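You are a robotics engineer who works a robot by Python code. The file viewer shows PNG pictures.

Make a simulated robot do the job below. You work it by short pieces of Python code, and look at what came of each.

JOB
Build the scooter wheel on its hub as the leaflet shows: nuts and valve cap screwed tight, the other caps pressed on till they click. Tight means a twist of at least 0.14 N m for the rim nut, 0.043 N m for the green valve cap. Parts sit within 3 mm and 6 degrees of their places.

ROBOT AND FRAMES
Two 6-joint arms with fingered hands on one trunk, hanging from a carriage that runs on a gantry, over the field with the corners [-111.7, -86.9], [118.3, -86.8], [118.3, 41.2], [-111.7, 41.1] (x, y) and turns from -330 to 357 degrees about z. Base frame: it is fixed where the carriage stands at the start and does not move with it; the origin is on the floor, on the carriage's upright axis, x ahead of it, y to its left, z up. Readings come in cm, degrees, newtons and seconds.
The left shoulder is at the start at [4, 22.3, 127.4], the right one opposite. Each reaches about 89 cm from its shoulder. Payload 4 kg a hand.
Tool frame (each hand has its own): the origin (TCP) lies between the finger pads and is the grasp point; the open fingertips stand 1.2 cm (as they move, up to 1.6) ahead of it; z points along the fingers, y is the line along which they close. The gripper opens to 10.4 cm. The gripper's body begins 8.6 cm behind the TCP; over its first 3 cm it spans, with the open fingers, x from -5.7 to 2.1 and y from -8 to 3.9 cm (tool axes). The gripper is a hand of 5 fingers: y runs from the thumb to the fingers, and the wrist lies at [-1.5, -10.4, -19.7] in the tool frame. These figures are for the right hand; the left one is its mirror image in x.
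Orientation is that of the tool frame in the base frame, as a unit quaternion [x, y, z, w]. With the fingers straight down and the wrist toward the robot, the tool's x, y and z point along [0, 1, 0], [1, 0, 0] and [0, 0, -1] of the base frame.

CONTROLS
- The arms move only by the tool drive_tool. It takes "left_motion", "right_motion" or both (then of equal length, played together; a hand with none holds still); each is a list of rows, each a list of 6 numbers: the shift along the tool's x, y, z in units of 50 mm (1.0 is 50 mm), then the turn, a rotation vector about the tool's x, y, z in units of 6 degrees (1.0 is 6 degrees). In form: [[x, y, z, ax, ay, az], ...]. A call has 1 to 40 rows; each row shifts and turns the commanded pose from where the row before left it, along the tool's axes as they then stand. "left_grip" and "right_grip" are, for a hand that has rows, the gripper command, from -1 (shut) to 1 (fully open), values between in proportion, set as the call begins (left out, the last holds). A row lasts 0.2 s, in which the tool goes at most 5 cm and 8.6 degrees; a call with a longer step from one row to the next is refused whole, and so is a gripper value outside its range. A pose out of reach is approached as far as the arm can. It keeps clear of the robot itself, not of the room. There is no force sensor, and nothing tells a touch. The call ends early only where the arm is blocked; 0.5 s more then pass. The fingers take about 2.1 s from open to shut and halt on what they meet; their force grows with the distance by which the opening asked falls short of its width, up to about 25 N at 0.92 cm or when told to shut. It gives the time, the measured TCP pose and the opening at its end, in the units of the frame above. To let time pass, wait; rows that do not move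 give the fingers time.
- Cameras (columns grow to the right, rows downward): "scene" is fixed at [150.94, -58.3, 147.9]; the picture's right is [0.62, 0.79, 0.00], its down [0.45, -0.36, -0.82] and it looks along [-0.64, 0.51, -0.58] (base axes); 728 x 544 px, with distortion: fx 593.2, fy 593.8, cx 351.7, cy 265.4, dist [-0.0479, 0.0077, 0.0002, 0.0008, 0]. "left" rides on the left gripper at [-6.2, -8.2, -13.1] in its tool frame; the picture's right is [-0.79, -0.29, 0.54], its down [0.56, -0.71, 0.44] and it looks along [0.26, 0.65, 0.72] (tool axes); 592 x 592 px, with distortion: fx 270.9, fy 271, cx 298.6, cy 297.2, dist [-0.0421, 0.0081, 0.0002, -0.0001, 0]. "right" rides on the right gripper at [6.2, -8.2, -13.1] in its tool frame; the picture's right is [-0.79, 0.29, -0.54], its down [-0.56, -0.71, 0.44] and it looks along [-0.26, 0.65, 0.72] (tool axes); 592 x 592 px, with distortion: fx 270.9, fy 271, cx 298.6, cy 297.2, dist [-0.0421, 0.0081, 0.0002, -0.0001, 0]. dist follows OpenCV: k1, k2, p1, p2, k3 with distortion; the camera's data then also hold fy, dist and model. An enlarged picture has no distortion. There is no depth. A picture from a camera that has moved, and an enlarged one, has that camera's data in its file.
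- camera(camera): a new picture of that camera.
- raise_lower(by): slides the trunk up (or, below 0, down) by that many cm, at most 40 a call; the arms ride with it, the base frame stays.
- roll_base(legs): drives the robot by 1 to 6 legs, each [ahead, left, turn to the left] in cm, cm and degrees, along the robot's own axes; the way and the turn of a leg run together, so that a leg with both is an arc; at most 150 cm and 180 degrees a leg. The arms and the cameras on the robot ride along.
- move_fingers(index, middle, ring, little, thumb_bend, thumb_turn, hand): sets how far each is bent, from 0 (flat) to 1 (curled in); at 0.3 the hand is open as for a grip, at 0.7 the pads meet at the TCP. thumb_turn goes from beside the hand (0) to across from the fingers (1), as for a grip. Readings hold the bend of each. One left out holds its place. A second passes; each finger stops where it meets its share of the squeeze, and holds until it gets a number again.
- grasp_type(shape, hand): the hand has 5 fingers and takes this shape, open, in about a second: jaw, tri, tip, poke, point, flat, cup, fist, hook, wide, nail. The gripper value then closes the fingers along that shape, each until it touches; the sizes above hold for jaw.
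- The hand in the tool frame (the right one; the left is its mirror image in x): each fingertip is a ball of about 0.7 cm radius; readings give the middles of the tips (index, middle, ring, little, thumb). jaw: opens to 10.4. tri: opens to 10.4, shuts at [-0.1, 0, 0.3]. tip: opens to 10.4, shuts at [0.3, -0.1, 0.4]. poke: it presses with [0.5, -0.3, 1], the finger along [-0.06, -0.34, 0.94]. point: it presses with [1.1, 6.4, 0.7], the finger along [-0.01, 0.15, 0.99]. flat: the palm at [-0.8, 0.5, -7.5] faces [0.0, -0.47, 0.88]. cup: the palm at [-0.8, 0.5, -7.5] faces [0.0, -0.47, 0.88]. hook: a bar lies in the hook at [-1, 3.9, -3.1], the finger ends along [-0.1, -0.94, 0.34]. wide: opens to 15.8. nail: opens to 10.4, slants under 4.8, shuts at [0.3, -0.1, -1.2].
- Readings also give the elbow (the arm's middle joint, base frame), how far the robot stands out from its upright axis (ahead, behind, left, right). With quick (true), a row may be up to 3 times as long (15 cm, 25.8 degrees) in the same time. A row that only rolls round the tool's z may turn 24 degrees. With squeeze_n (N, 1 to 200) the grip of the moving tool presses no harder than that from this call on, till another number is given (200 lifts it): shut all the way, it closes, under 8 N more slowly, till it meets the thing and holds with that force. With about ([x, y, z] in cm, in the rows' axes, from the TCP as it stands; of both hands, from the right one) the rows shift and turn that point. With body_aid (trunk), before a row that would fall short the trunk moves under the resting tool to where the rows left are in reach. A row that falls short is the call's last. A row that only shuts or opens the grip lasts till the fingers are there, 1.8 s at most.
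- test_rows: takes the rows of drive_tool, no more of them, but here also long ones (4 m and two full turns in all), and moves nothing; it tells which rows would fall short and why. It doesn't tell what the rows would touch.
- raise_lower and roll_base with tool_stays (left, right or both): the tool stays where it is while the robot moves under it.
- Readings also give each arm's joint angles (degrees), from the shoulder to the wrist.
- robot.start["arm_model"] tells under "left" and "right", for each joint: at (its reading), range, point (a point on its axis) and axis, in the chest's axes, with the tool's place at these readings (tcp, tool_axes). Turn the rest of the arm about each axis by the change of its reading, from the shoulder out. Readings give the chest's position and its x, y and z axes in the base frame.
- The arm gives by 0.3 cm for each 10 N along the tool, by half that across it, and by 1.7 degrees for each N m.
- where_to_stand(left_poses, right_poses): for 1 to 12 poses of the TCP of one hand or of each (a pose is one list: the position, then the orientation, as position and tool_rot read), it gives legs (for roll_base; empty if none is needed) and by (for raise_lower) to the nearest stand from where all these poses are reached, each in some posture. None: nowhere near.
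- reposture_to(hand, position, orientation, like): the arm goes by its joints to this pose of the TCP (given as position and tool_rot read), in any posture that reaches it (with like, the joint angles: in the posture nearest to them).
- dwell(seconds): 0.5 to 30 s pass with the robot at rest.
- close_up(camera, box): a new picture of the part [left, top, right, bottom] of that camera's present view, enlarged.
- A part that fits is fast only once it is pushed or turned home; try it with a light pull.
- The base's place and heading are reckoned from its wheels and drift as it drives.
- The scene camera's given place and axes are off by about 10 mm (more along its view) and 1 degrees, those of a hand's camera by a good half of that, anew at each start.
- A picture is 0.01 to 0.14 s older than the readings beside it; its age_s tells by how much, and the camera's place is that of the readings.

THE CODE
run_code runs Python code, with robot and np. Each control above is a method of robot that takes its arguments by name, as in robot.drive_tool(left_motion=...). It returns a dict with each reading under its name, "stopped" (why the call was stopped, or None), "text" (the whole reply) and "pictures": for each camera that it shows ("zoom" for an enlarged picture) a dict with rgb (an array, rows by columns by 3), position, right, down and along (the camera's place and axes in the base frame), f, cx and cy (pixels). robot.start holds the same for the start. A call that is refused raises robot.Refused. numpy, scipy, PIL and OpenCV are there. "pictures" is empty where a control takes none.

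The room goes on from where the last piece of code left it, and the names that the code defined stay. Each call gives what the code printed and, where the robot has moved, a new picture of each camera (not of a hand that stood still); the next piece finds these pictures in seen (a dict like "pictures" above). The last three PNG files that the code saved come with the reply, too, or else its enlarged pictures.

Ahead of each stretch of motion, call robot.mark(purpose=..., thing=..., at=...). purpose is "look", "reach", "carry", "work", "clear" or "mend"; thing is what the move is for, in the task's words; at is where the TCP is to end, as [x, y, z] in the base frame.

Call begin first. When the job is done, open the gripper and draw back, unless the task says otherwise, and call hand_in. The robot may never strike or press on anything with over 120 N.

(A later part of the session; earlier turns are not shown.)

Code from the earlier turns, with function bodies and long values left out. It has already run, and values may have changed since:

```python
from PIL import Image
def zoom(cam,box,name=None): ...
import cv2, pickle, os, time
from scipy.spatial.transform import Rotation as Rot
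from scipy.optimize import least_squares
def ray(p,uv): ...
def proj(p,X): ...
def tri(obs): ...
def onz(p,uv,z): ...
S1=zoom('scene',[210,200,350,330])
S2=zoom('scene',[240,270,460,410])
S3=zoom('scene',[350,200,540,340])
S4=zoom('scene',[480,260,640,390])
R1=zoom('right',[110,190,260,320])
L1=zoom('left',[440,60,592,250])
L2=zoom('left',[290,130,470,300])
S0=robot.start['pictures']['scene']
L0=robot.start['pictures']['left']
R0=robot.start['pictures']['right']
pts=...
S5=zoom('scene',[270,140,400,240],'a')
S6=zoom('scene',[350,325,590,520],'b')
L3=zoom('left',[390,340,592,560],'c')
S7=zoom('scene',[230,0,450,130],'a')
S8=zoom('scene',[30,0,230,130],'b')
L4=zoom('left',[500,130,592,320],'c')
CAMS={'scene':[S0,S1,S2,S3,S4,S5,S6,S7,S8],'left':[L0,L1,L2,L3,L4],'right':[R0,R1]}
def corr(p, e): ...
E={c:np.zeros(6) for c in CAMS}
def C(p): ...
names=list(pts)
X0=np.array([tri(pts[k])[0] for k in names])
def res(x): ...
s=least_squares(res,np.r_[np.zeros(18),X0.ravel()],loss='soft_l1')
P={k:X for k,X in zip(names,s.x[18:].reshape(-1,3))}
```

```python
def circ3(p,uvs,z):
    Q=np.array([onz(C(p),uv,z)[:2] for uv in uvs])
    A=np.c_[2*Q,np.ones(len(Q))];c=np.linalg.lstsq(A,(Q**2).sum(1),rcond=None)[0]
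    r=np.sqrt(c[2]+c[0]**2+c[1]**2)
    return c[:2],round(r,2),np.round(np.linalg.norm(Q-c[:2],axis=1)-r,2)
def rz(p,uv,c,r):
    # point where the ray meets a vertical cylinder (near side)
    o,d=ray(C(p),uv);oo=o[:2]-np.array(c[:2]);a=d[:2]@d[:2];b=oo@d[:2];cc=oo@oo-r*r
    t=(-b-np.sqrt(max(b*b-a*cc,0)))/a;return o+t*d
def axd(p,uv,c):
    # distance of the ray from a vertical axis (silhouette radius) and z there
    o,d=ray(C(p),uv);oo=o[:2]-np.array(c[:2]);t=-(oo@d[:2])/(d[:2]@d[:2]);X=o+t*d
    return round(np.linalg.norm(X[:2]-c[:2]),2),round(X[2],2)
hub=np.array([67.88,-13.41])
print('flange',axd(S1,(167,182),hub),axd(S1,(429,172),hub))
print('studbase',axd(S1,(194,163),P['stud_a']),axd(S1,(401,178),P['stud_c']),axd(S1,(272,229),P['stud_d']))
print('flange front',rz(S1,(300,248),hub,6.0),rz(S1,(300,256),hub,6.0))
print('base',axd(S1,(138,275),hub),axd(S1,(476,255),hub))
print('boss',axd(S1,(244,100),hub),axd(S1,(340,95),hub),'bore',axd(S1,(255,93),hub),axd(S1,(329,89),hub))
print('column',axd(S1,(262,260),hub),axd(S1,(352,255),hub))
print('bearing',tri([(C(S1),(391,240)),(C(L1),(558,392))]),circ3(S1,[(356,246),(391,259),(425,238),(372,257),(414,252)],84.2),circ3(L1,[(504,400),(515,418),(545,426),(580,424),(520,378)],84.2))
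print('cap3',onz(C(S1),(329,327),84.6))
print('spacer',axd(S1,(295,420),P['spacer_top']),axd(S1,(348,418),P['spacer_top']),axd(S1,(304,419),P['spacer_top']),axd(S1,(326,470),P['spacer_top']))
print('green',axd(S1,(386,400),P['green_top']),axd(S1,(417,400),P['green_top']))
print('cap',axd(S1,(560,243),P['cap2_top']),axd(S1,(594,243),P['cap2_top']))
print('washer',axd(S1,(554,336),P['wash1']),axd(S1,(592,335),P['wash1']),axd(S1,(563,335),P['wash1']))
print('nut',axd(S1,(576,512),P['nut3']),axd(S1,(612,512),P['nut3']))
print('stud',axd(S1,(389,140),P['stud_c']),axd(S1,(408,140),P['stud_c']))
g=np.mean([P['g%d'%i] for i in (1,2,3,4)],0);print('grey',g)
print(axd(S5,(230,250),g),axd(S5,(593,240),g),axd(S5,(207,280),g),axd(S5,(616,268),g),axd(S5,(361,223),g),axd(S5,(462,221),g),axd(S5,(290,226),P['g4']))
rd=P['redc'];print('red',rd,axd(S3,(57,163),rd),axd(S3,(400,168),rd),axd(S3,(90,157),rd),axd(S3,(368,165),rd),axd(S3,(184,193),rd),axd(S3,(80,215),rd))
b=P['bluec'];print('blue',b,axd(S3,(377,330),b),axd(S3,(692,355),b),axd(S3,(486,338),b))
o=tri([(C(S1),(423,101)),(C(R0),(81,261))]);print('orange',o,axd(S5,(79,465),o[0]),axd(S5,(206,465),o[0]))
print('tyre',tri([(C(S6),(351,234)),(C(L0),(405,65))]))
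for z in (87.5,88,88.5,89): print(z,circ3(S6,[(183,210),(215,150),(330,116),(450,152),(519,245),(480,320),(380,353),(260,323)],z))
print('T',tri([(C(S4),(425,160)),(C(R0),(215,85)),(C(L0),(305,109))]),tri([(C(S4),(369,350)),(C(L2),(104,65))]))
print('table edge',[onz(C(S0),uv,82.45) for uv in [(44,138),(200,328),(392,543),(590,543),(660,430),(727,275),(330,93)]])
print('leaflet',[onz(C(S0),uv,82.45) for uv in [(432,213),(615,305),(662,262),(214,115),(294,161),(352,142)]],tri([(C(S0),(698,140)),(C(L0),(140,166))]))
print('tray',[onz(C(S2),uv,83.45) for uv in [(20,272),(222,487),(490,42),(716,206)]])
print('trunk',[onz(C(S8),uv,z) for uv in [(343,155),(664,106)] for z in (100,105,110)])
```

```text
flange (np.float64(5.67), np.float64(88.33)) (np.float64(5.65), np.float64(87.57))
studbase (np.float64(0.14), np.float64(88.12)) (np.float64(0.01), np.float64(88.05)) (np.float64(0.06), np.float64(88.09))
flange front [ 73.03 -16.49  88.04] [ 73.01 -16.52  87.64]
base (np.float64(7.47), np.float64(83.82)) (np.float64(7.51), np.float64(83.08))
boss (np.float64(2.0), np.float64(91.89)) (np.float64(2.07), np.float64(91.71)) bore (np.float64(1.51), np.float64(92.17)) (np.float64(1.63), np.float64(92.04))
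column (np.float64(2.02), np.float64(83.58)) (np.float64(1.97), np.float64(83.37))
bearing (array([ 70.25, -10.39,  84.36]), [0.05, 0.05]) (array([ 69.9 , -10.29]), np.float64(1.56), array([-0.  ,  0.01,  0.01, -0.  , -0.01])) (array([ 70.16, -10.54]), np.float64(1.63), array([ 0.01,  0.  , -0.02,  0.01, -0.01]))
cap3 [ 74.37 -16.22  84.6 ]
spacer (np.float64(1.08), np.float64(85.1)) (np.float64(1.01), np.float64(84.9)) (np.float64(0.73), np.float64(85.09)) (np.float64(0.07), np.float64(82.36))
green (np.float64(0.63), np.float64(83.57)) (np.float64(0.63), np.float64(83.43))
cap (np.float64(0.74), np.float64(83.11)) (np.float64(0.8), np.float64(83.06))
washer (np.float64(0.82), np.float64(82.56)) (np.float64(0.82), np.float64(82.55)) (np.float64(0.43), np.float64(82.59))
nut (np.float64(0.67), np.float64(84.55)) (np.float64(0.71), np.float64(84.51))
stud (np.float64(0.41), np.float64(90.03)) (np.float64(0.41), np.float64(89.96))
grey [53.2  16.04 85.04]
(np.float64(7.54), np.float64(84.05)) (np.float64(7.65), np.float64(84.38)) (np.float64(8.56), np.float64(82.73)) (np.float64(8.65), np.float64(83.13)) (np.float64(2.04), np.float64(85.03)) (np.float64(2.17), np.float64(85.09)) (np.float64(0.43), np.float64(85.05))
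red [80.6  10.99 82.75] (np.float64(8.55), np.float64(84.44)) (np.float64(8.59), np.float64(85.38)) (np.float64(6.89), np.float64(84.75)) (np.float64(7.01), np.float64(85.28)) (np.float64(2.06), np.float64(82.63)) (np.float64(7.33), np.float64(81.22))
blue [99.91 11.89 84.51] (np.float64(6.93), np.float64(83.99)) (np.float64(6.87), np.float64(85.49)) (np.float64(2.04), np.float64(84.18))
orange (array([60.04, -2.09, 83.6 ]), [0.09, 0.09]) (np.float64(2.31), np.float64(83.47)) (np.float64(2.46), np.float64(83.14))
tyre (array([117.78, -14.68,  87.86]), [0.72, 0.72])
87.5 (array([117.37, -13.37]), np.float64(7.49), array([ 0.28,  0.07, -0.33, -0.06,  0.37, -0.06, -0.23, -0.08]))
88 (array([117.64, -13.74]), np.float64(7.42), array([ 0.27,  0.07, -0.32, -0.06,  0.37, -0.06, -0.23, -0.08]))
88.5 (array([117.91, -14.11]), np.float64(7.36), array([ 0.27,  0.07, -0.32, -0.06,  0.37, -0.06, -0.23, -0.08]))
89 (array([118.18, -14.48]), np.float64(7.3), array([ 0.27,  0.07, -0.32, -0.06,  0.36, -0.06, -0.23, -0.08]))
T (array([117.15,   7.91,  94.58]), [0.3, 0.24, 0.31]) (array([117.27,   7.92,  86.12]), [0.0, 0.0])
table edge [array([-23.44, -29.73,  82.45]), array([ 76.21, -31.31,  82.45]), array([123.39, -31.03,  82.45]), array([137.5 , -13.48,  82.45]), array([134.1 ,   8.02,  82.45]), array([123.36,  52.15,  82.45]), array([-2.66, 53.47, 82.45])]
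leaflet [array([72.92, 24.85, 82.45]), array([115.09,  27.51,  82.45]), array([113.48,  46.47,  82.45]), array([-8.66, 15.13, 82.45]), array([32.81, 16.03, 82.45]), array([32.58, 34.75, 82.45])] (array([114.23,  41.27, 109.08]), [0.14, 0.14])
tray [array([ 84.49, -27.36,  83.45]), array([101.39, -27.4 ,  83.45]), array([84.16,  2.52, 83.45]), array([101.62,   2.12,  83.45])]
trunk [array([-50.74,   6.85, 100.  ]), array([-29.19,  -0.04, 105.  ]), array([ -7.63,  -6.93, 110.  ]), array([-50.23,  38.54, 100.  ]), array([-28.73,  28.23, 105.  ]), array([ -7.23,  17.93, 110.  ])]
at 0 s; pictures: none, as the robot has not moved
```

```python
AM=robot.start['arm_model']
JI=[0,1,3,4,5,6]
def fk(side,q,full=False):
    m=AM[side];Rm=np.eye(3);t=np.zeros(3);ax=[];pt=[]
    for i in range(7):
        a=np.array(m['axis'][i]);p=np.array(m['point'][i])
        ax.append(Rm@a);pt.append(Rm@p+t)
        if i==2: continue
        Ri=Rot.from_rotvec(a/np.linalg.norm(a)*np.radians(q[i]-m['at'][i])).as_matrix()
        t=Rm@(p-Ri@p)+t;Rm=Rm@Ri
    pos=Rm@np.array(m['tcp'])+t;Rt=Rm@np.array(m['tool_axes']).T
    return (pos,Rt,np.array(ax),np.array(pt)) if full else (pos,Rt)
def ik(side,pos,Rt,q0,it=40):
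    q=np.array(q0,float);rg=np.array(AM[side]['range'])
    for k in range(it):
        p,Rm,ax,pt=fk(side,q,True)
        e=np.r_[(pos-p)/20,Rot.from_matrix(Rt@Rm.T).as_rotvec()]
        if np.linalg.norm(e)<1e-3: break
        J=np.array([np.r_[np.cross(ax[i],p-pt[i])/20,ax[i]] for i in JI]).T
        dq=np.degrees(J.T@np.linalg.solve(J@J.T+1e-4*np.eye(6),e))
        dq*=min(1,25/np.abs(dq).max());q[JI]+=dq
        q=np.clip(q,rg[:,0],rg[:,1])
    marg=np.minimum(q-rg[:,0],rg[:,1]-q)[JI].min()
    return q,np.linalg.norm(e)<3e-3,marg
def Rz(a): return Rot.from_euler('z',a,degrees=True).as_matrix()
RD=np.array([[0,1,0],[1,0,0],[0,0,-1.]]).T
def Rdown(yaw,tx=0,ty=0):
    return Rz(yaw)@RD@Rot.from_rotvec(np.radians([tx,ty,0])).as_matrix()
def ikw(side,stand,pos,Rt,q0=None):
    x,y,h,z=stand;Rb=Rz(h)
    if q0 is None: q0=[10,5,0,80,0,-30,0]
    return ik(side,Rb.T@(np.array(pos)-[x,y,z]),Rb.T@Rt,q0)
def yawrange(side,stand,pos,y0=0,mm=3):
    q,ok,m=ikw(side,stand,pos,Rdown(y0))
    if not ok or m<mm: return None
    out=[]
    for sg in (-1,1):
        qq=q;y=y0
        while abs(y-y0)<360:
            q2,ok,m=ikw(side,stand,pos,Rdown(y+sg*10),qq)
            if not ok or m<mm or np.abs(q2-qq).max()>45: break
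            qq=q2;y+=sg*10
        out.append(y)
    return out,np.round(q).astype(int).tolist()
t0=time.time()
for st in [(30,-42,0,140),(30,-42,0,150),(38,-42,0,140),(38,-42,0,148),(38,-35,0,145),(35,-50,0,145)]:
    print(st)
    for nm,pos in [('hub',(68,-13.4,90)),('T',(68,-13.4,101)),('cap1',(72,-23,83)),('wash4',(94,-19.4,84)),('nut4',(101,1.3,84))]:
        print('   ',nm,yawrange('left',st,pos))
print(time.time()-t0)
print('pole',onz(C(R0),(285,340),0),onz(C(R0),(250,338),0),onz(C(R0),(290,302),0),onz(C(R0),(290,377),0))
```

```text
(30, -42, 0, 140)
    hub ([-100, 120], [-18, 4, 0, 119, 3, -65, 2])
    T ([-100, 60], [-12, 6, 0, 136, 4, -87, 4])
    cap1 ([-120, 20], [-10, -14, 0, 99, -12, -52, -3])
    wash4 ([-50, 60], [29, -5, 0, 52, -7, -44, 4])
    nut4 None
(30, -42, 0, 150)
    hub ([-130, 150], [-16, 3, 0, 100, 2, -47, 1])
    T ([-100, 110], [-17, 4, 0, 121, 3, -66, 2])
    cap1 ([-130, 130], [-6, -10, 0, 76, -14, -33, 5])
    wash4 None
    nut4 None
(38, -42, 0, 140)
    hub ([-110, 120], [-32, 5, 0, 128, 2, -59, 4])
    T None
    cap1 ([-110, 0], [-23, -17, 0, 110, -11, -49, -8])
    wash4 ([-90, 100], [13, -6, 0, 76, -7, -52, 2])
    nut4 ([-10, 60], [35, 16, 0, 40, 25, -41, -19])
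(38, -42, 0, 148)
    hub ([-120, 140], [-30, 4, 0, 113, 2, -45, 2])
    T ([-110, 50], [-32, 6, 0, 133, 2, -64, 4])
    cap1 ([-170, 50], [-20, -13, 0, 92, -12, -34, -1])
    wash4 ([-60, 70], [17, -5, 0, 55, -8, -35, 5])
    nut4 None
(38, -35, 0, 145)
    hub ([-110, 10], [-30, -14, 0, 118, -7, -51, -9])
    T None
    cap1 None
    wash4 ([-80, 70], [15, -13, 0, 60, -18, -39, 10])
    nut4 ([-10, 40], [38, 9, 0, 28, 17, -30, -15])
(35, -50, 0, 145)
    hub ([-120, 130], [-29, 23, 0, 113, 13, -46, 12])
    T ([-110, 100], [-35, 40, 0, 132, 14, -56, 31])
    cap1 ([-150, 160], [-17, 0, 0, 97, 0, -43, 0])
    wash4 ([-40, 70], [22, 4, 0, 54, 6, -39, -3])
    nut4 None
2.5607237815856934
pole [121.88 -72.56   0.  ] [110.73 -52.81   0.  ] [148.63 -66.12   0.  ] [102.9  -83.54   0.  ]
at 0 s; pictures: none, as the robot has not moved
```

```python
ST={'r':robot.start,'stance':0,'cmd':{}}
def pose(side='left',r=None):
    r=r or ST['r'];return np.array(r[side+'_position'],float),Rot.from_quat(r[side+'_tool_rot']).as_matrix()
def upd(r,resync=False):
    ST['r']=r
    if r.get('stopped'): print('STOPPED:',r['stopped']);resync=True
    if resync:
        for s_ in ('left','right'): ST['cmd'][s_]=pose(s_)
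    return r
upd(robot.start,True)
robot.mark(purpose='reach',thing='spacer sleeve',at=[80,-20,84.8])
r=upd(robot.raise_lower(by=17),True)
r=upd(robot.roll_base(legs=[[39,-44,0]]),True);ST['stance']=1
print(r['text'])
r=upd(robot.grasp_type(shape='tri',hand='left'))
print(r['text'])
```

```text
STOPPED: stopped in leg 1: the robot was blocked (the scanner: something stands in the base's way); the commanded pose is now the measured one
clock: 9.1
left_position: [79.53, -0.52, 123.0]
left_tool_rot: [0.706, 0.708, 0.0, 0.0]
left_grip_width: 10.37
left_shape: jaw
left_bend: [0.3, 0.3, 0.3, 0.3, 0.3, 0.98]
left_fingertips: [[-1.07, 5.76, 0.27], [1.02, 5.9, 0.42], [3.11, 5.91, 0.0], [5.48, 5.44, -1.71], [-0.06, -5.88, 0.18]]
left_joint angles: [39.3, -9.4, 0.0, 103.4, -9.7, -105.6, -2.2]
left_elbow: [48.19, -6.28, 120.09]
right_position: [66.33, -51.48, 135.79]
right_tool_rot: [0.706, 0.708, 0.002, 0.0]
right_grip_width: 10.38
right_shape: jaw
right_bend: [0.3, 0.3, 0.3, 0.3, 0.3, 0.98]
right_fingertips: [[1.08, 5.79, 0.23], [-1.07, 5.9, 0.41], [-3.08, 5.89, 0.01], [-5.42, 5.52, -1.75], [0.0, -5.88, 0.2]]
right_joint angles: [-6.9, 144.8, 0.0, 139.3, 71.0, -26.0, 84.9]
right_elbow: [30.69, -64.85, 171.78]
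trunk travel left (down, up): [-61.7, 18.3]
robot x, y, heading: [20.26, -22.66, 0.2]
stands out: [66.8, 9.4, 28.7, 49.8]
chest position: [20.42, -22.79, 144.38]
chest axes: [[1.0, 0.0012, 0.0], [-0.0012, 1.0, 0.0], [0.0, 0.0, 1.0]]
stopped in leg 1: the robot was blocked (the scanner: something stands in the base's way); the commanded pose is now the measured one
clock: 10.0
left_position: [79.52, -0.51, 123.01]
left_tool_rot: [0.706, 0.708, 0.0, 0.0]
left_grip_width: 10.38
left_shape: tri
left_bend: [0.3, 0.3, 0.93, 0.93, 0.3, 0.98]
left_fingertips: [[-1.07, 5.76, 0.27], [1.02, 5.9, 0.42], [2.65, -0.77, -5.09], [4.18, -1.01, -5.61], [-0.06, -5.88, 0.18]]
left_joint angles: [39.3, -9.4, 0.0, 103.4, -9.8, -105.6, -2.2]
left_elbow: [48.19, -6.28, 120.09]
right_position: [66.33, -51.48, 135.79]
right_tool_rot: [0.706, 0.708, 0.002, 0.0]
right_grip_width: 10.38
right_shape: jaw
right_bend: [0.3, 0.3, 0.3, 0.3, 0.3, 0.98]
right_fingertips: [[1.08, 5.79, 0.23], [-1.07, 5.9, 0.41], [-3.08, 5.89, 0.01], [-5.42, 5.52, -1.75], [0.0, -5.88, 0.2]]
right_joint angles: [-6.9, 144.8, 0.0, 139.3, 71.0, -26.0, 84.9]
right_elbow: [30.69, -64.85, 171.78]
trunk travel left (down, up): [-61.7, 18.3]
robot x, y, heading: [20.26, -22.66, 0.2]
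stands out: [66.8, 9.4, 28.7, 49.8]
chest position: [20.42, -22.79, 144.38]
chest axes: [[1.0, 0.0012, 0.0], [-0.0012, 1.0, 0.0], [0.0, 0.0, 1.0]]
at 10 s; pictures: scene, right, left
```

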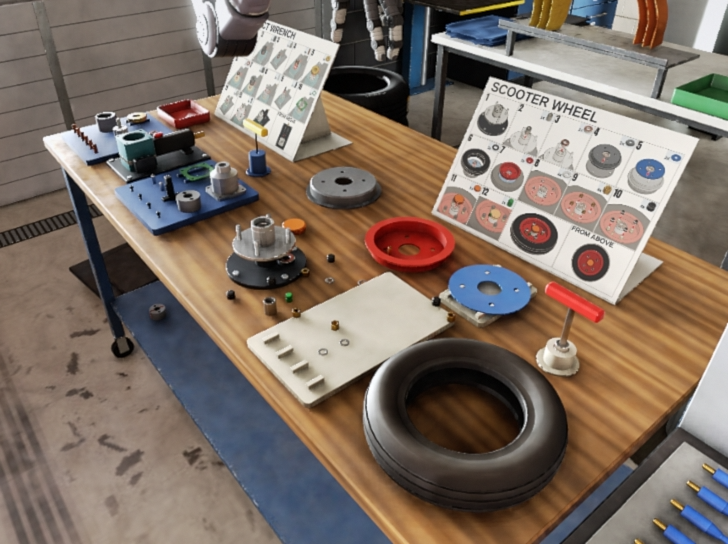

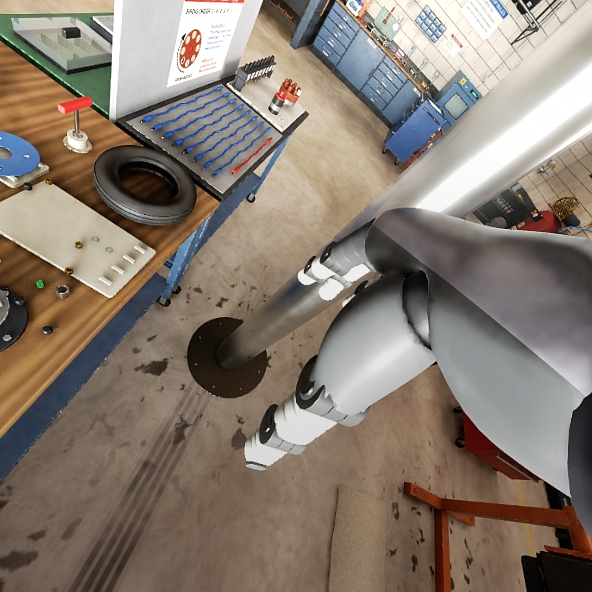

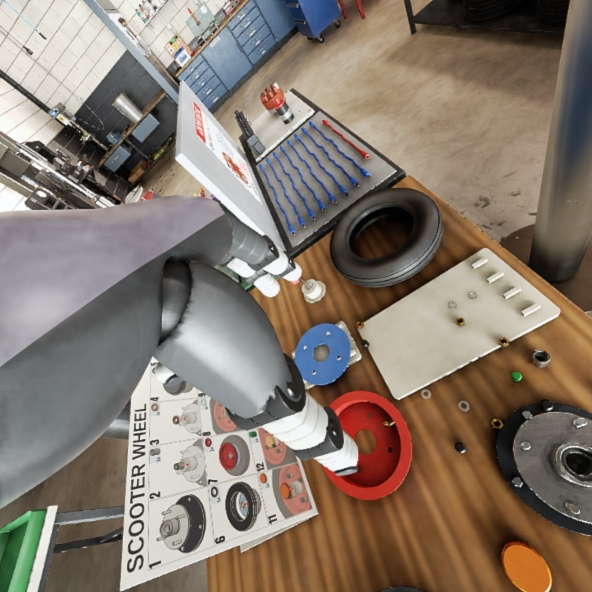

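```python
R0b=dict(seen['right']);R0b['cam']='right';L0b=dict(seen['left']);L0b['cam']='left'
print('pole base',tri([(C(R0),(285,340)),(C(R0b),(227,357))]),onz(C(R0b),(227,357),0), onz(C(L0b),(555,262),0))
# silhouette planes of the pole
def az(p,uv):
    o,d=ray(C(p),uv);return o,np.degrees(np.arctan2(d[1],d[0])).round(1),np.degrees(np.arcsin(d[2])).round(1)
for p,uvs in [(R0,[(440,207),(592,100),(490,225),(592,170),(278,330),(298,350)]),(R0b,[(385,195),(570,0),(450,217),(592,100),(217,350),(238,368)]),(L0b,[(531,255),(568,0),(580,275),(591,215)])]:
    print([az(p,uv)[1:] for uv in uvs],C(p)['position'])
print(robot.where_to_stand(left_poses=[[68,-13.4,90,0.707,0.707,0,0],[101,1.3,84,0.707,0.707,0,0],[72,-23,83,0.707,0.707,0,0]])['text'])
```

```text
pole base (array([122.45, -72.63,  -0.58]), [0.24, 0.24]) [122.38 -72.36   0.  ] [125.12 -74.26   0.  ]
[(np.float64(-25.3), np.float64(-13.9)), (np.float64(-26.0), np.float64(7.9)), (np.float64(-33.0), np.float64(-9.5)), (np.float64(-33.9), np.float64(4.0)), (np.float64(-26.2), np.float64(-53.6)), (np.float64(-35.7), np.float64(-52.2))] [ 37.56 -22.97 132.33]
[(np.float64(-16.8), np.float64(-19.6)), (np.float64(-14.5), np.float64(11.3)), (np.float64(-28.0), np.float64(-13.5)), (np.float64(-26.0), np.float64(8.0)), (np.float64(-16.8), np.float64(-65.5)), (np.float64(-29.6), np.float64(-64.4))] [ 57.81 -45.71 149.14]
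[(np.float64(-45.9), np.float64(-56.7)), (np.float64(-45.8), np.float64(-24.6)), (np.float64(-57.8), np.float64(-58.9)), (np.float64(-55.5), np.float64(-50.3))] [ 71.41  -6.45 135.97]
legs: [[15.0, 7.5, 0.0], [0.0, 0.0, -60.0]]
by: 0.0
at 10 s; pictures: scene
```

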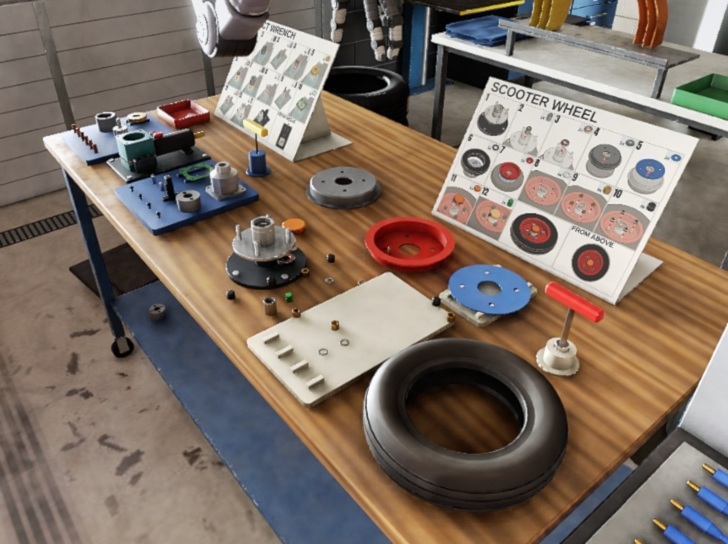

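```python
print('plate',onz(C(S0),(105,265),0),'thing',onz(C(S0),(157,311),2),'caster',onz(C(S0),(122,355),0))
zoom('scene',[0,0,300,225],'a');zoom('right',[330,0,592,262],'b');zoom('scene',[0,180,300,405],'c')
for poses in ([[68,-13.4,90,0.707,0.707,0,0]],[[72,-23,83,0.707,0.707,0,0]],[[72,-45,83,0.707,0.707,0,0]],[[72,-70,90,0.707,0.707,0,0]],[[118,-14,88,0.707,0.707,0,0]]):
    print(poses[0][:3],robot.where_to_stand(left_poses=poses)['text'].replace('\n',' '))
```

```text
plate [-81.41 -12.1    0.  ] thing [-34.96  -7.52   2.  ] caster [-21.89 -26.8    0.  ]
[68, -13.4, 90] legs: [[0.0, 7.5, 0.0], [0.0, 0.0, -15.0]] by: 0.0
[72, -23, 83] legs: [[7.5, 7.5, 0.0], [0.0, 0.0, -30.0]] by: 0.0
[72, -45, 83] legs: [[0.0, 7.5, 0.0], [0.0, 0.0, -60.0]] by: -10.0
[72, -70, 90] legs: [[7.5, 7.5, 0.0], [0.0, 0.0, -90.0]] by: -20.0
[118, -14, 88] legs: [[30.0, 0.0, 0.0], [0.0, 0.0, -15.0]] by: -20.0
at 10 s; pictures: scene, a.png, b.png, c.png
```

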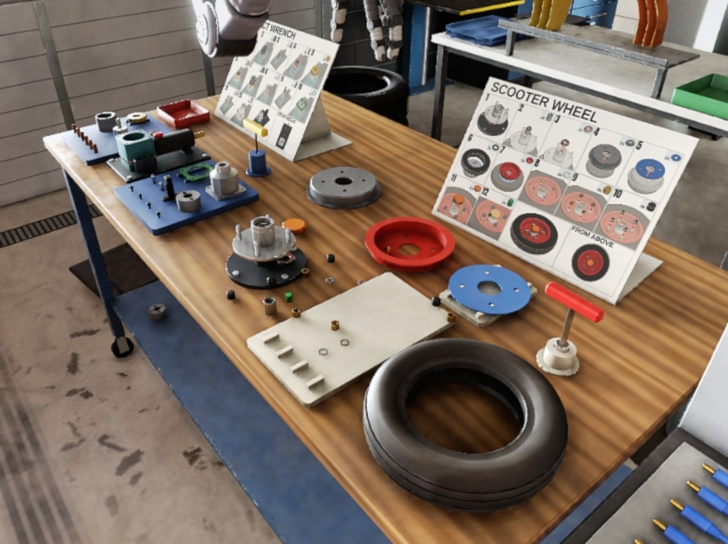

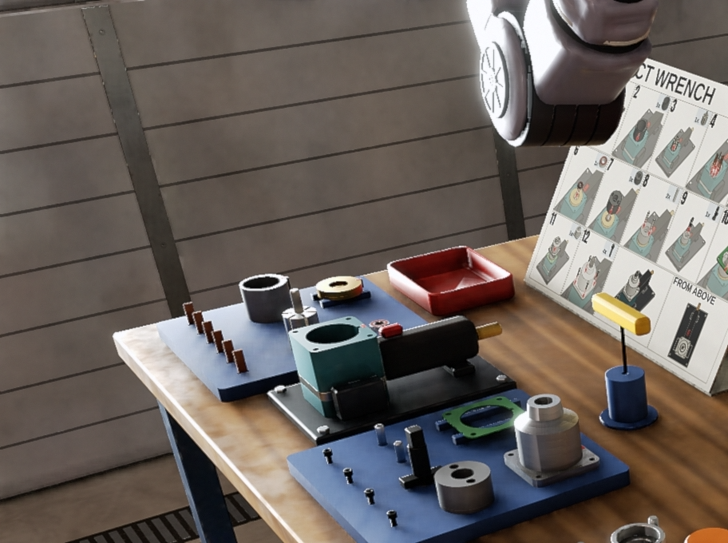

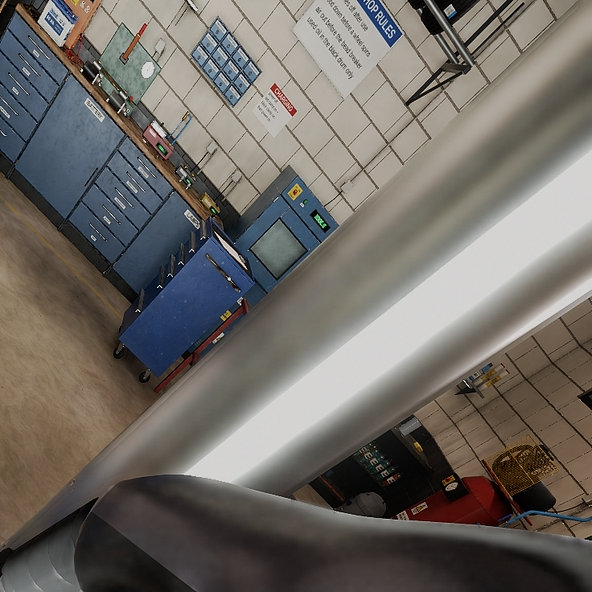

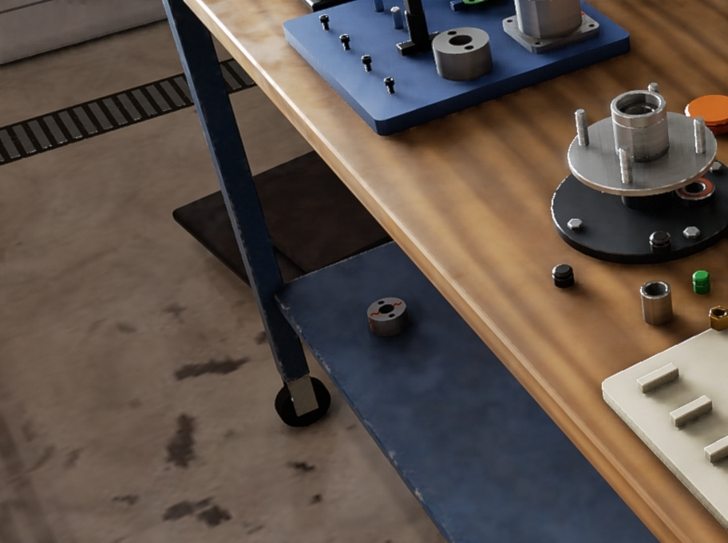

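```python
def wts(**k):
    r=robot.where_to_stand(**k)
    return r['text'].replace('\n',' ')
q90=Rot.from_matrix(Rdown(-90)).as_quat().tolist()
for p in [(20,-100,100),(20,-120,100),(50,-110,100),(80,-110,100),(-40,-120,100),(20,-140,100)]:
    print(p,wts(left_poses=[list(p)+q90]))
q0=[0.707,0.707,0,0]
for p in [(150,-14,100),(170,10,110),(140,30,120)]:
    print(p,wts(left_poses=[list(p)+q0]))
```

```text
(20, -100, 100) legs: [[-45.0, -52.5, 0.0], [0.0, 0.0, -30.0]] by: 0.0
(20, -120, 100) legs: [[-37.5, -52.5, 0.0], [0.0, 0.0, -60.0]] by: 0.0
(50, -110, 100) legs: [[-22.47, -63.76, 0.0], [0.0, 0.0, -30.0]] by: -10.0
(80, -110, 100) legs: None by: None
(-40, -120, 100) legs: [[-22.5, -45.0, 0.0], [0.0, 0.0, 90.0]] by: -20.0
(20, -140, 100) legs: [[-22.5, -52.5, 0.0], [0.0, 0.0, -90.0]] by: -10.0
(150, -14, 100) legs: [[60.0, 0.0, 0.0], [0.0, 0.0, -15.0]] by: -10.0
(170, 10, 110) legs: [[82.5, 7.5, 0.0]] by: -10.0
(140, 30, 120) legs: [[60.0, 7.5, 0.0]] by: 0.0
at 10 s; pictures: scene
```

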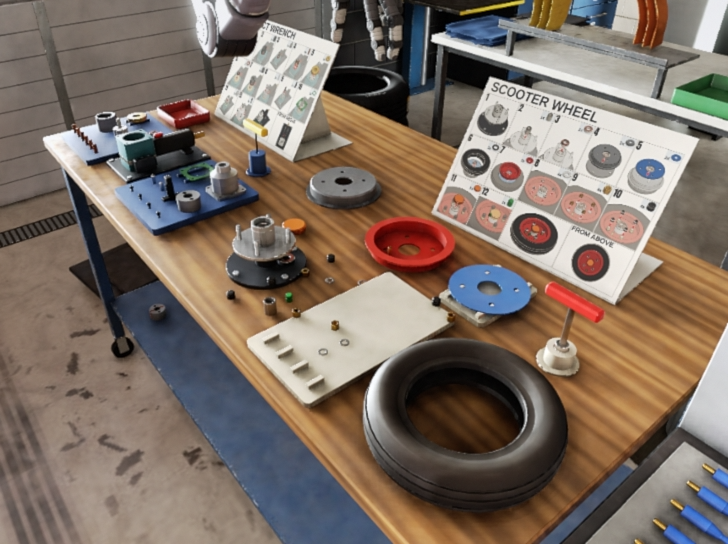

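```python
def best(side,st,pos,Rs,zs=(128,134,140,145)):
    out=[]
    for z in zs:
        for nm,Rt in Rs:
            q,ok,m=ikw(side,st+(z,),pos,Rt)
            if ok and m>4 and q[3]>15: out.append((z,nm))
    return out
def summ(o):
    d={}
    for z,nm in o: d.setdefault(z,[]).append(nm)
    return {z:(min(v),max(v)) for z,v in d.items()}
Y=[(y,Rdown(y)) for y in range(-150,121,30)]
t0=time.time()
for st in [(33,-21,-25),(38,-21,-30),(42,-21,-40)]:
    print(st)
    for nm,pos in [('studa',(64.6,-16.6,90)),('studaT',(64.6,-16.6,101)),('studbT',(64.6,-10.2,101)),('cap1',(72,-23,83)),('wash4',(94,-19.4,84)),('nut4',(101,1.3,84)),('grey',(53,16,83)),('blue',(100,12,84)),('tyre',(107.5,-13,86)),('T',(117,8,94.5))]:
        print('   ',nm,summ(best('left',st,pos,Y,(130,138,145))))
    print('   bearing',best('left',st,(70.25,-10.4,84.3),[('B',Rdown(-38,0,-40)),('A',Rdown(142,0,45))]),best('left',st,(67.9,-13.4,93),[('B',Rdown(-38,0,-40))]))
print(time.time()-t0, Rdown(-38,0,-40))
```

```text
(33, -21, -25)
    studa {138: (-120, -60), 145: (-120, -60)}
    studaT {}
    studbT {145: (-120, -120)}
    cap1 {130: (-90, -60), 138: (-120, -60), 145: (-150, -60)}
    wash4 {130: (-120, 90), 138: (-120, 90), 145: (-90, 60)}
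    nut4 {130: (-90, 120), 138: (-60, 90), 145: (-30, 60)}
    grey {138: (90, 120), 145: (-150, 120)}
    blue {130: (-90, 120), 138: (-60, 90), 145: (-30, 60)}
    tyre {130: (-60, 60), 138: (-60, 30), 145: (-30, 0)}
    T {130: (0, 30)}
   bearing [(128, 'B'), (134, 'B'), (140, 'B'), (145, 'B')] [(128, 'B'), (134, 'B'), (140, 'B'), (145, 'B')]
(38, -21, -30)
    studa {138: (-120, -120), 145: (-120, -60)}
    studaT {}
    studbT {}
    cap1 {130: (-90, -90), 138: (-120, -60), 145: (-150, -60)}
    wash4 {130: (-120, 60), 138: (-150, 90), 145: (-120, 90)}
    nut4 {130: (-120, 90), 138: (-120, 120), 145: (-90, 90)}
    grey {138: (120, 120), 145: (-150, 120)}
    blue {130: (-120, 90), 138: (-90, 120), 145: (-60, 90)}
    tyre {130: (-120, 90), 138: (-90, 60), 145: (-60, 60)}
    T {130: (-60, 90), 138: (-30, 60), 145: (-30, 30)}
   bearing [(128, 'B'), (134, 'B'), (140, 'B'), (145, 'B')] [(140, 'B'), (145, 'B')]
(42, -21, -40)
    studa {145: (-150, -60)}
    studaT {}
    studbT {}
    cap1 {130: (-120, -120), 138: (-150, -60), 145: (-150, -60)}
    wash4 {130: (-120, 60), 138: (-150, 60), 145: (-150, 120)}
    nut4 {130: (-150, 60), 138: (-150, 90), 145: (-120, 120)}
    grey {}
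    blue {130: (-150, 90), 138: (-150, 120), 145: (-90, 120)}
    tyre {130: (-120, 60), 138: (-150, 120), 145: (-90, 90)}
    T {130: (-90, 90), 138: (-60, 90), 145: (-60, 90)}
   bearing [(128, 'A'), (134, 'A'), (140, 'B'), (145, 'B')] [(145, 'B')]
23.858399152755737 [[ 0.47  0.79 -0.4 ]
 [ 0.6  -0.62 -0.51]
 [-0.64  0.   -0.77]]
at 10 s; pictures: none, as the robot has not moved
```

```python
import math
def rod(a,t):
    x,y,z=a;c=math.cos(t);s=math.sin(t);k=1-c
    return np.array([[c+x*x*k,x*y*k-z*s,x*z*k+y*s],[y*x*k+z*s,c+y*y*k,y*z*k-x*s],[z*x*k-y*s,z*y*k+x*s,c+z*z*k]])
_M={}
for s_ in ('left','right'):
    m=AM[s_];A=np.array(m['axis'],float);A[2]=[0,0,1];A/=np.linalg.norm(A,axis=1)[:,None]
    _M[s_]=(A,np.array(m['point']),np.array(m['at']),np.array(m['tcp']),np.array(m['tool_axes']).T,np.array(m['range']))
def fk(side,q,full=False):
    A,Pt,at,tcp,Ta,rg=_M[side];Rm=np.eye(3);t=np.zeros(3);ax=np.zeros((7,3));pt=np.zeros((7,3))
    for i in range(7):
        ax[i]=Rm@A[i];pt[i]=Rm@Pt[i]+t
        if i==2: continue
        Rm=Rm@rod(A[i],math.radians(q[i]-at[i]));t=pt[i]-Rm@Pt[i]
    return (Rm@tcp+t,Rm@Ta,ax,pt) if full else (Rm@tcp+t,Rm@Ta)
def logR(Rm):
    w=np.array([Rm[2,1]-Rm[1,2],Rm[0,2]-Rm[2,0],Rm[1,0]-Rm[0,1]])/2;s=np.linalg.norm(w);c=(np.trace(Rm)-1)/2
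    if s<1e-6: return w if c>0 else Rot.from_matrix(Rm).as_rotvec()
    return w/s*math.atan2(s,c)
def ik(side,pos,Rt,q0,it=30):
    q=np.array(q0,float);rg=_M[side][5]
    for k in range(it):
        p,Rm,ax,pt=fk(side,q,True)
        e=np.r_[(pos-p)/20,logR(Rt@Rm.T)]
        if np.linalg.norm(e)<1e-3: break
        J=np.c_[np.cross(ax[JI],p-pt[JI])/20,ax[JI]].T
        dq=np.degrees(J.T@np.linalg.solve(J@J.T+1e-4*np.eye(6),e))
        dq*=min(1,25/np.abs(dq).max());q[JI]+=dq
        q=np.clip(q,rg[:,0],rg[:,1])
    return q,np.linalg.norm(e)<3e-3,np.minimum(q-rg[:,0],rg[:,1]-q)[JI].min()
def Rz(a): return rod((0,0,1),math.radians(a))
t0=time.time()
for st in [(22,-21,-30),(27,-21,-35),(27,-21,-45),(32,-21,-50),(28,-12,-55)]:
    print(st)
    for nm,pos in [('studa',(64.6,-16.6,90)),('studaT',(64.6,-16.6,101)),('cap1',(72,-23,83)),('wash4',(94,-19.4,84)),('nut4',(101,1.3,84)),('grey',(53,16,83)),('blue',(100,12,84)),('tyre',(107.5,-13,86)),('T',(117,8,94.5))]:
        print('   ',nm,summ(best('left',st,pos,Y,(126,135,144))))
    print('   bearing',best('left',st,(70.25,-10.4,84.3),[('B',Rdown(-38,0,-40)),('A',Rdown(142,0,45))]),best('left',st,(67.9,-13.4,93),[('B',Rdown(-38,0,-40))]))
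print(time.time()-t0)
```

```text
(22, -21, -30)
    studa {126: (-120, -90), 135: (-120, -30), 144: (-120, 90)}
    studaT {126: (-120, -120), 135: (-120, -120), 144: (-120, -30)}
    cap1 {126: (-120, -30), 135: (-120, 90), 144: (-150, 120)}
    wash4 {126: (-90, 60), 135: (-60, 60), 144: (-30, 0)}
    nut4 {126: (-60, 60), 135: (-30, 30)}
    grey {135: (60, 90), 144: (-150, 120)}
    blue {126: (-30, 60), 135: (0, 60)}
    tyre {126: (-30, 0)}
    T {}
   bearing [(128, 'B'), (134, 'B'), (140, 'B'), (145, 'B')] [(134, 'B'), (140, 'B'), (145, 'B')]
(27, -21, -35)
    studa {135: (-120, -30), 144: (-150, 0)}
    studaT {135: (-150, -150), 144: (-120, -120)}
    cap1 {126: (-120, -30), 135: (-120, 90), 144: (-150, 120)}
    wash4 {126: (-120, 60), 135: (-120, 90), 144: (-90, 60)}
    nut4 {126: (-90, 90), 135: (-60, 90), 144: (-30, 60)}
    grey {144: (-150, 120)}
    blue {126: (-60, 120), 135: (-30, 90), 144: (0, 60)}
    tyre {126: (-60, 60), 135: (-30, 30)}
    T {}
   bearing [(128, 'B'), (134, 'B'), (140, 'B'), (145, 'B')] [(134, 'B'), (140, 'B'), (145, 'B')]
(27, -21, -45)
    studa {135: (-150, 0), 144: (-150, 60)}
    studaT {144: (-150, -150)}
    cap1 {126: (-150, 60), 135: (-150, 60), 144: (-150, 90)}
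    wash4 {126: (-120, 60), 135: (-150, 120), 144: (-90, 60)}
    nut4 {126: (-90, 90), 135: (-60, 90), 144: (-30, 60)}
    grey {144: (90, 90)}
    blue {126: (60, 120), 135: (-60, 90), 144: (-30, 60)}
    tyre {126: (-60, 60), 135: (-60, 60), 144: (-30, 30)}
    T {126: (0, 30)}
   bearing [(140, 'B'), (145, 'B')] []
(32, -21, -50)
    studa {144: (-150, 90)}
    studaT {}
    cap1 {126: (-150, -120), 135: (-150, 60), 144: (-150, 90)}
    wash4 {126: (-150, 30), 135: (-150, 60), 144: (-150, 120)}
    nut4 {126: (-150, 90), 135: (-90, 120), 144: (-60, 90)}
    grey {}
    blue {126: (120, 120), 135: (-60, 120), 144: (-30, 90)}
    tyre {126: (-120, 60), 135: (-90, 90), 144: (-60, 60)}
    T {126: (60, 90), 135: (60, 60), 144: (0, 30)}
   bearing [(145, 'B')] []
(28, -12, -55)
    studa {135: (-150, -30), 144: (-150, 0)}
    studaT {144: (-150, -150)}
    cap1 {126: (-150, 30), 135: (-150, 60), 144: (-150, 90)}
    wash4 {126: (-150, 30), 135: (-150, 90), 144: (-120, 90)}
    nut4 {126: (-120, 60), 135: (-90, 120), 144: (-60, 90)}
    grey {144: (90, 90)}
    blue {135: (-90, 120), 144: (-30, 90)}
    tyre {126: (-90, 90), 135: (-60, 60), 144: (-30, 30)}
    T {126: (-30, 60), 135: (-30, 60), 144: (0, 0)}
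   bearing [(134, 'B'), (140, 'B'), (145, 'B')] [(140, 'B'), (145, 'B')]
13.160086154937744
at 10 s; pictures: none, as the robot has not moved
```

```python
for st in [(24,-18,-42),(26,-18,-46),(23,-18,-37)]:
    print(st)
    for nm,pos in [('studa',(64.6,-16.6,90)),('studaT',(64.6,-16.6,101)),('studbT',(64.6,-10.2,101)),('spacer',(80,-20,84.5)),('wash4',(94,-19.4,84)),('nut4',(101,1.3,84)),('grey',(53,16,83)),('blue',(100,12,84)),('tyre',(107.5,-13,86))]:
        print('   ',nm,summ(best('left',st,pos,Y,(130,138,144,150,156))))
    print('   bearing',best('left',st,(70.25,-10.4,84.3),[('B',Rdown(-38,0,-40))]),best('left',st,(67.9,-13.4,93),[(y,Rdown(y,0,-40)) for y in (-38,-70,-100)],(144,)))
```

```text
(24, -18, -42)
    studa {130: (-150, -120), 138: (-150, 0), 144: (-150, 60), 150: (-150, 90), 156: (-150, 120)}
    studaT {130: (-150, -150), 138: (-150, -150), 144: (-150, -30), 150: (-150, 0), 156: (-150, 90)}
    studbT {144: (-150, 60), 150: (-150, 60), 156: (-150, 60)}
    spacer {130: (-120, 60), 138: (-150, 90), 144: (-150, 120), 150: (-120, 90), 156: (-90, 30)}
    wash4 {130: (-120, 90), 138: (-90, 60), 144: (-60, 60), 150: (-30, 0)}
    nut4 {130: (-60, 90), 138: (-60, 60), 144: (-30, 30)}
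    grey {138: (90, 90), 144: (-150, 90), 150: (-150, 120), 156: (-150, 120)}
    blue {130: (-60, 90), 138: (-30, 60), 144: (0, 30)}
    tyre {130: (-60, 30), 138: (-30, 0)}
   bearing [(134, 'B'), (140, 'B'), (145, 'B')] [(144, -38), (144, -70), (144, -100)]
(26, -18, -46)
    studa {130: (-150, -150), 138: (-150, 0), 144: (-150, 60), 150: (-150, 90), 156: (-150, 120)}
    studaT {138: (-150, -150), 144: (-150, -120), 150: (-150, 0), 156: (-150, 60)}
    studbT {144: (30, 60), 150: (-150, 60), 156: (-150, 60)}
    spacer {130: (-150, 60), 138: (-150, 60), 144: (-150, 90), 150: (-150, 120), 156: (-90, 60)}
    wash4 {130: (-150, 60), 138: (-120, 90), 144: (-90, 60), 150: (-60, 30)}
    nut4 {130: (-90, 120), 138: (-60, 90), 144: (-30, 60), 150: (0, 0)}
    grey {144: (90, 90), 150: (-150, 90), 156: (-150, 120)}
    blue {130: (-60, 120), 138: (-30, 90), 144: (-30, 60)}
    tyre {130: (-60, 60), 138: (-30, 30), 144: (-30, 0)}
   bearing [(140, 'B'), (145, 'B')] [(144, -38), (144, -70), (144, -100)]
(23, -18, -37)
    studa {130: (-120, -90), 138: (-120, -30), 144: (-150, 90), 150: (-150, 90), 156: (-150, 120)}
    studaT {138: (-120, -120), 144: (-120, -30), 150: (-120, -30), 156: (-150, 90)}
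    studbT {130: (-150, -150), 138: (-150, 60), 144: (-150, 60), 150: (-150, 60), 156: (-150, 90)}
    spacer {130: (-120, 60), 138: (-150, 90), 144: (-150, 120), 150: (-120, 60), 156: (-60, 30)}
    wash4 {130: (-90, 90), 138: (-90, 60), 144: (-60, 30), 150: (-30, -30)}
    nut4 {130: (-60, 60), 138: (-30, 60), 144: (0, 30)}
    grey {138: (60, 90), 144: (-150, 120), 150: (-150, 120), 156: (-150, 120)}
    blue {130: (-30, 90), 138: (-30, 60), 144: (0, 30)}
    tyre {130: (-30, 30)}
   bearing [(128, 'B'), (134, 'B'), (140, 'B'), (145, 'B')] [(144, -38), (144, -70), (144, -100)]
at 10 s; pictures: none, as the robot has not moved
```

```python
robot.mark(purpose='reach',thing='spacer sleeve',at=[80,-20,84.8])
r=upd(robot.roll_base(legs=[[1.8,5.8,-42]]),True);ST['stance']=2
print(r['text'])
```

```text
clock: 12.4
left_position: [82.96, -40.68, 122.94]
left_tool_rot: [0.911, 0.412, 0.001, -0.001]
left_grip_width: 10.38
left_shape: tri
left_bend: [0.3, 0.3, 0.95, 0.96, 0.3, 0.98]
left_fingertips: [[-1.07, 5.76, 0.27], [1.02, 5.9, 0.42], [2.58, -0.69, -5.49], [4.27, -0.98, -6.14], [0.01, -6.01, 0.22]]
left_joint angles: [39.3, -9.4, 0.0, 103.4, -9.8, -105.6, -2.3]
left_elbow: [55.95, -24.11, 120.17]
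right_position: [39.44, -70.08, 135.95]
right_tool_rot: [0.912, 0.411, 0.0, 0.001]
right_grip_width: 10.36
right_shape: jaw
right_bend: [0.3, 0.3, 0.3, 0.3, 0.3, 0.98]
right_fingertips: [[1.08, 5.79, 0.23], [-1.07, 5.9, 0.41], [-3.08, 5.89, 0.01], [-5.42, 5.52, -1.75], [0.0, -5.88, 0.2]]
right_joint angles: [-6.8, 144.8, 0.0, 139.4, 71.0, -26.0, 84.9]
right_elbow: [3.73, -56.7, 171.84]
trunk travel left (down, up): [-61.7, 18.3]
robot x, y, heading: [24.14, -18.29, -41.2]
stands out: [66.8, 9.4, 28.7, 49.8]
chest position: [23.99, -18.07, 144.45]
chest axes: [[0.7503, -0.6611, 0.0001], [0.6611, 0.7503, 0.0], [-0.0001, 0.0, 1.0]]
at 12 s; pictures: scene, right, left
```

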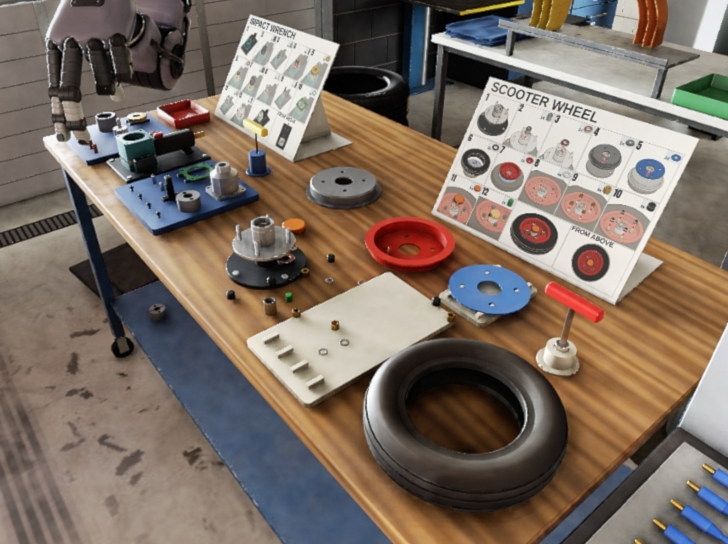

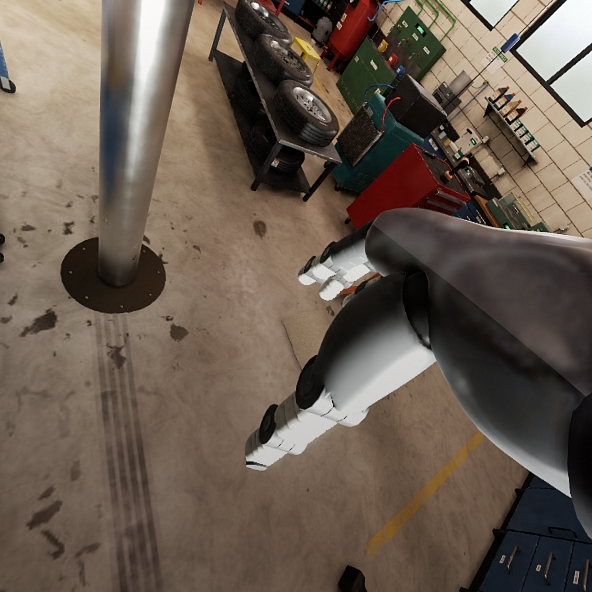

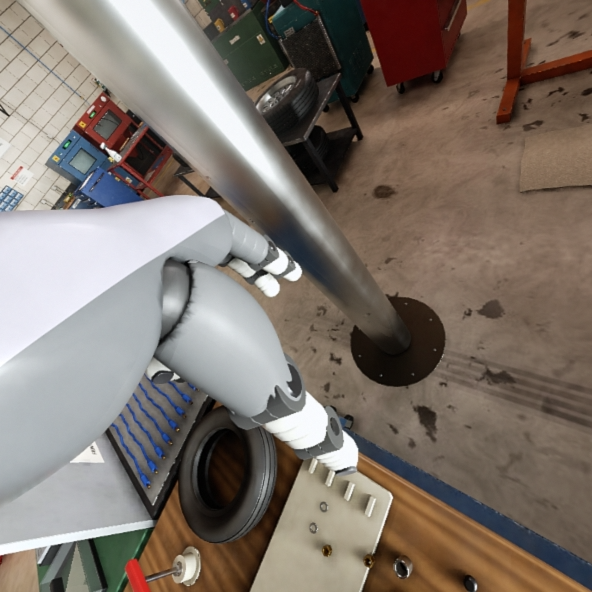

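```python
def expR(v):
    n=np.linalg.norm(v);return np.eye(3) if n<1e-12 else rod(v/n,n)
def interp(a,b,t): return a[0]+(b[0]-a[0])*t, a[1]@expR(logR(a[1].T@b[1])*t)
def dense(start,wps,blend):
    # wps: (pos,R,speed cm/row[,deg/row]); corners rounded
    W=[start]+[(np.array(w[0],float),w[1]) for w in wps];V=[(w[2],w[3] if len(w)>3 else 7.5) for w in wps]
    L=[max(np.linalg.norm(W[i+1][0]-W[i][0]),np.degrees(np.linalg.norm(logR(W[i][1].T@W[i+1][1])))/3,1e-6) for i in range(len(wps))]
    out=[];n=len(wps)
    bl=[0]+[min(blend,0.45*L[i],0.45*L[i+1]) for i in range(n-1)]+[0]
    for i in range(n):
        t0=bl[i]/L[i];t1=1-bl[i+1]/L[i]
        for t in np.linspace(t0,t1,60): out.append(interp(W[i],W[i+1],t)+V[i])
        if i<n-1 and bl[i+1]>0:
            a=interp(W[i],W[i+1],t1);c=interp(W[i+1],W[i+2],bl[i+1]/L[i+1])
            for t in np.linspace(0,1,30):
                out.append(interp(interp(a,W[i+1],t),interp(W[i+1],c,t),t)+(V[i][0]*(1-t)+V[i+1][0]*t,V[i][1]*(1-t)+V[i+1][1]*t))
    return out
def plan(side,wps,blend=4,start=None,n=None,ease=True):
    start=start or ST['cmd'][side];D=dense(start,wps,blend)
    dt=[0]+[max(np.linalg.norm(b[0]-a[0])/b[2],np.degrees(np.linalg.norm(logR(a[1].T@b[1])))/b[3])+1e-9 for a,b in zip(D,D[1:])]
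    T=np.cumsum(dt);tot=T[-1]
    N=n or max(1,int(np.ceil(tot+(1 if (ease and tot>2) else 0))))
    w=np.ones(N)
    if ease and N>=4: w[0]=w[-1]=0.5
    ts=np.cumsum(w)/w.sum()*tot;poses=[]
    for t in ts:
        i=min(max(np.searchsorted(T,t),1),len(D)-1);poses.append(interp(D[i-1][:2],D[i][:2],np.clip((t-T[i-1])/(T[i]-T[i-1]),0,1)))
    return poses
def torows(start,poses):
    rows=[];cur=start
    for p in poses:
        rows.append([float(v) for v in np.r_[cur[1].T@(p[0]-cur[0])/5,np.degrees(logR(cur[1].T@p[1]))/6]]);cur=p
    return rows
def chest():
    r=ST['r'];return np.array(r['chest position']),np.array(r['chest axes']).T
def simulate(side,poses,q=None):
    c,Rc=chest();q=np.array(ST['r'][side+'_joint angles'] if q is None else q,float);mm=999;jump=0;ez=999
    for p in poses:
        q2,ok,m=ik(side,Rc.T@(p[0]-c),Rc.T@p[1],q)
        if not ok: return dict(ok=False,at=p[0],q=q2.round())
        mm=min(mm,m);jump=max(jump,np.abs(q2-q).max());q=q2;ez=min(ez,fk(side,q,True)[3][3][2]+c[2])
    return dict(ok=True,margin=round(mm,1),jump=round(jump,1),elbow_z=round(ez),q=q.round())
def gv(w,full=10.4): return float(np.clip(-1+2*w/full,-1,1))
def yaw_of(Rm): return np.degrees(np.arctan2(Rm[1,1],Rm[0,1]))
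def status(side='left'):
    p,Rm=pose(side);c=ST['cmd'][side];r=ST['r']
    print(side,'t',r['clock'],'pos',p,'yaw %.1f'%yaw_of(Rm),'dev',p-c[0],'rot dev',np.degrees(logR(Rm@c[1].T)),'w',r[side+'_grip_width'],'q',np.round(r[side+'_joint angles']),'chest z',r['chest position'][2])
def run(side,poses,grip=None,check=True,quiet=False,**kw):
    if check:
        s=simulate(side,poses)
        if not s['ok']: raise RuntimeError('IK fails %s'%s)
    for i in range(0,len(poses),40):
        ch=poses[i:i+40];a={side+'_motion':torows(ST['cmd'][side],ch)}
        if grip is not None and i==0: a[side+'_grip']=grip
        r=robot.drive_tool(**a,**kw);ST['cmd'][side]=ch[-1];upd(r)
        if r.get('stopped'): break
    if not quiet: status(side)
    return r
def go(wps,grip=None,side='left',blend=4,n=None,**kw): return run(side,plan(side,wps,blend,n=n),grip,**kw)
def grip(g,side='left',**kw):
    r=upd(robot.drive_tool(**{side+'_motion':[[0]*6],side+'_grip':g},**kw));status(side);print('tips',r[side+'_fingertips']);return r
SN={}
def snap(name,cam,box):
    p=dict(zoom(cam,box));p['cam']=cam;p['stance']=ST['stance'];p['key']=(cam,ST['r']['clock']);p['r']={k:v for k,v in ST['r'].items() if k!='pictures'}
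    SN[name]=p;Image.fromarray(p['rgb']).save(name+'.png');return p
for p in CAMS['left']+CAMS['right']+CAMS['scene']: p['stance']=0;p['key']=(p['cam'],0)
ps=plan('left',[((80,-20,98),Rdown(30),4.5)])
print(len(ps),simulate('left',ps),simulate('left',plan('left',[((80,-20,98),Rdown(30),4.5),((80,-20,84.8),Rdown(30),2)])))
r=run('left',ps,grip=gv(5))
print(r['left_fingertips'],r['left_bend'])
```

```text
11 {'ok': True, 'margin': np.float64(10.6), 'jump': np.float64(8.7), 'elbow_z': 110, 'q': array([  3.,  -2.,   0., 100., -37., -89.,  67.])} {'ok': True, 'margin': np.float64(10.6), 'jump': np.float64(8.8), 'elbow_z': 110, 'q': array([  2.,  -1.,   0.,  76., -39., -69.,  83.])}
left t 15.1 pos [ 80.01 -19.95  97.81] yaw 30.0 dev [ 0.01  0.05 -0.19] rot dev [-0.63 -0.17 -0.  ] w 4.83 q [  2.  -2.   0. 101. -36. -89.  67.] chest z 144.45
[[-0.75, 3.19, 0.37], [1.02, 3.26, 0.32], [2.52, -0.79, -5.49], [4.17, -0.84, -6.09], [0.02, -3.36, 0.33]] [0.51, 0.51, 0.95, 0.96, 0.51, 1.0]
at 15 s; pictures: scene, left
```

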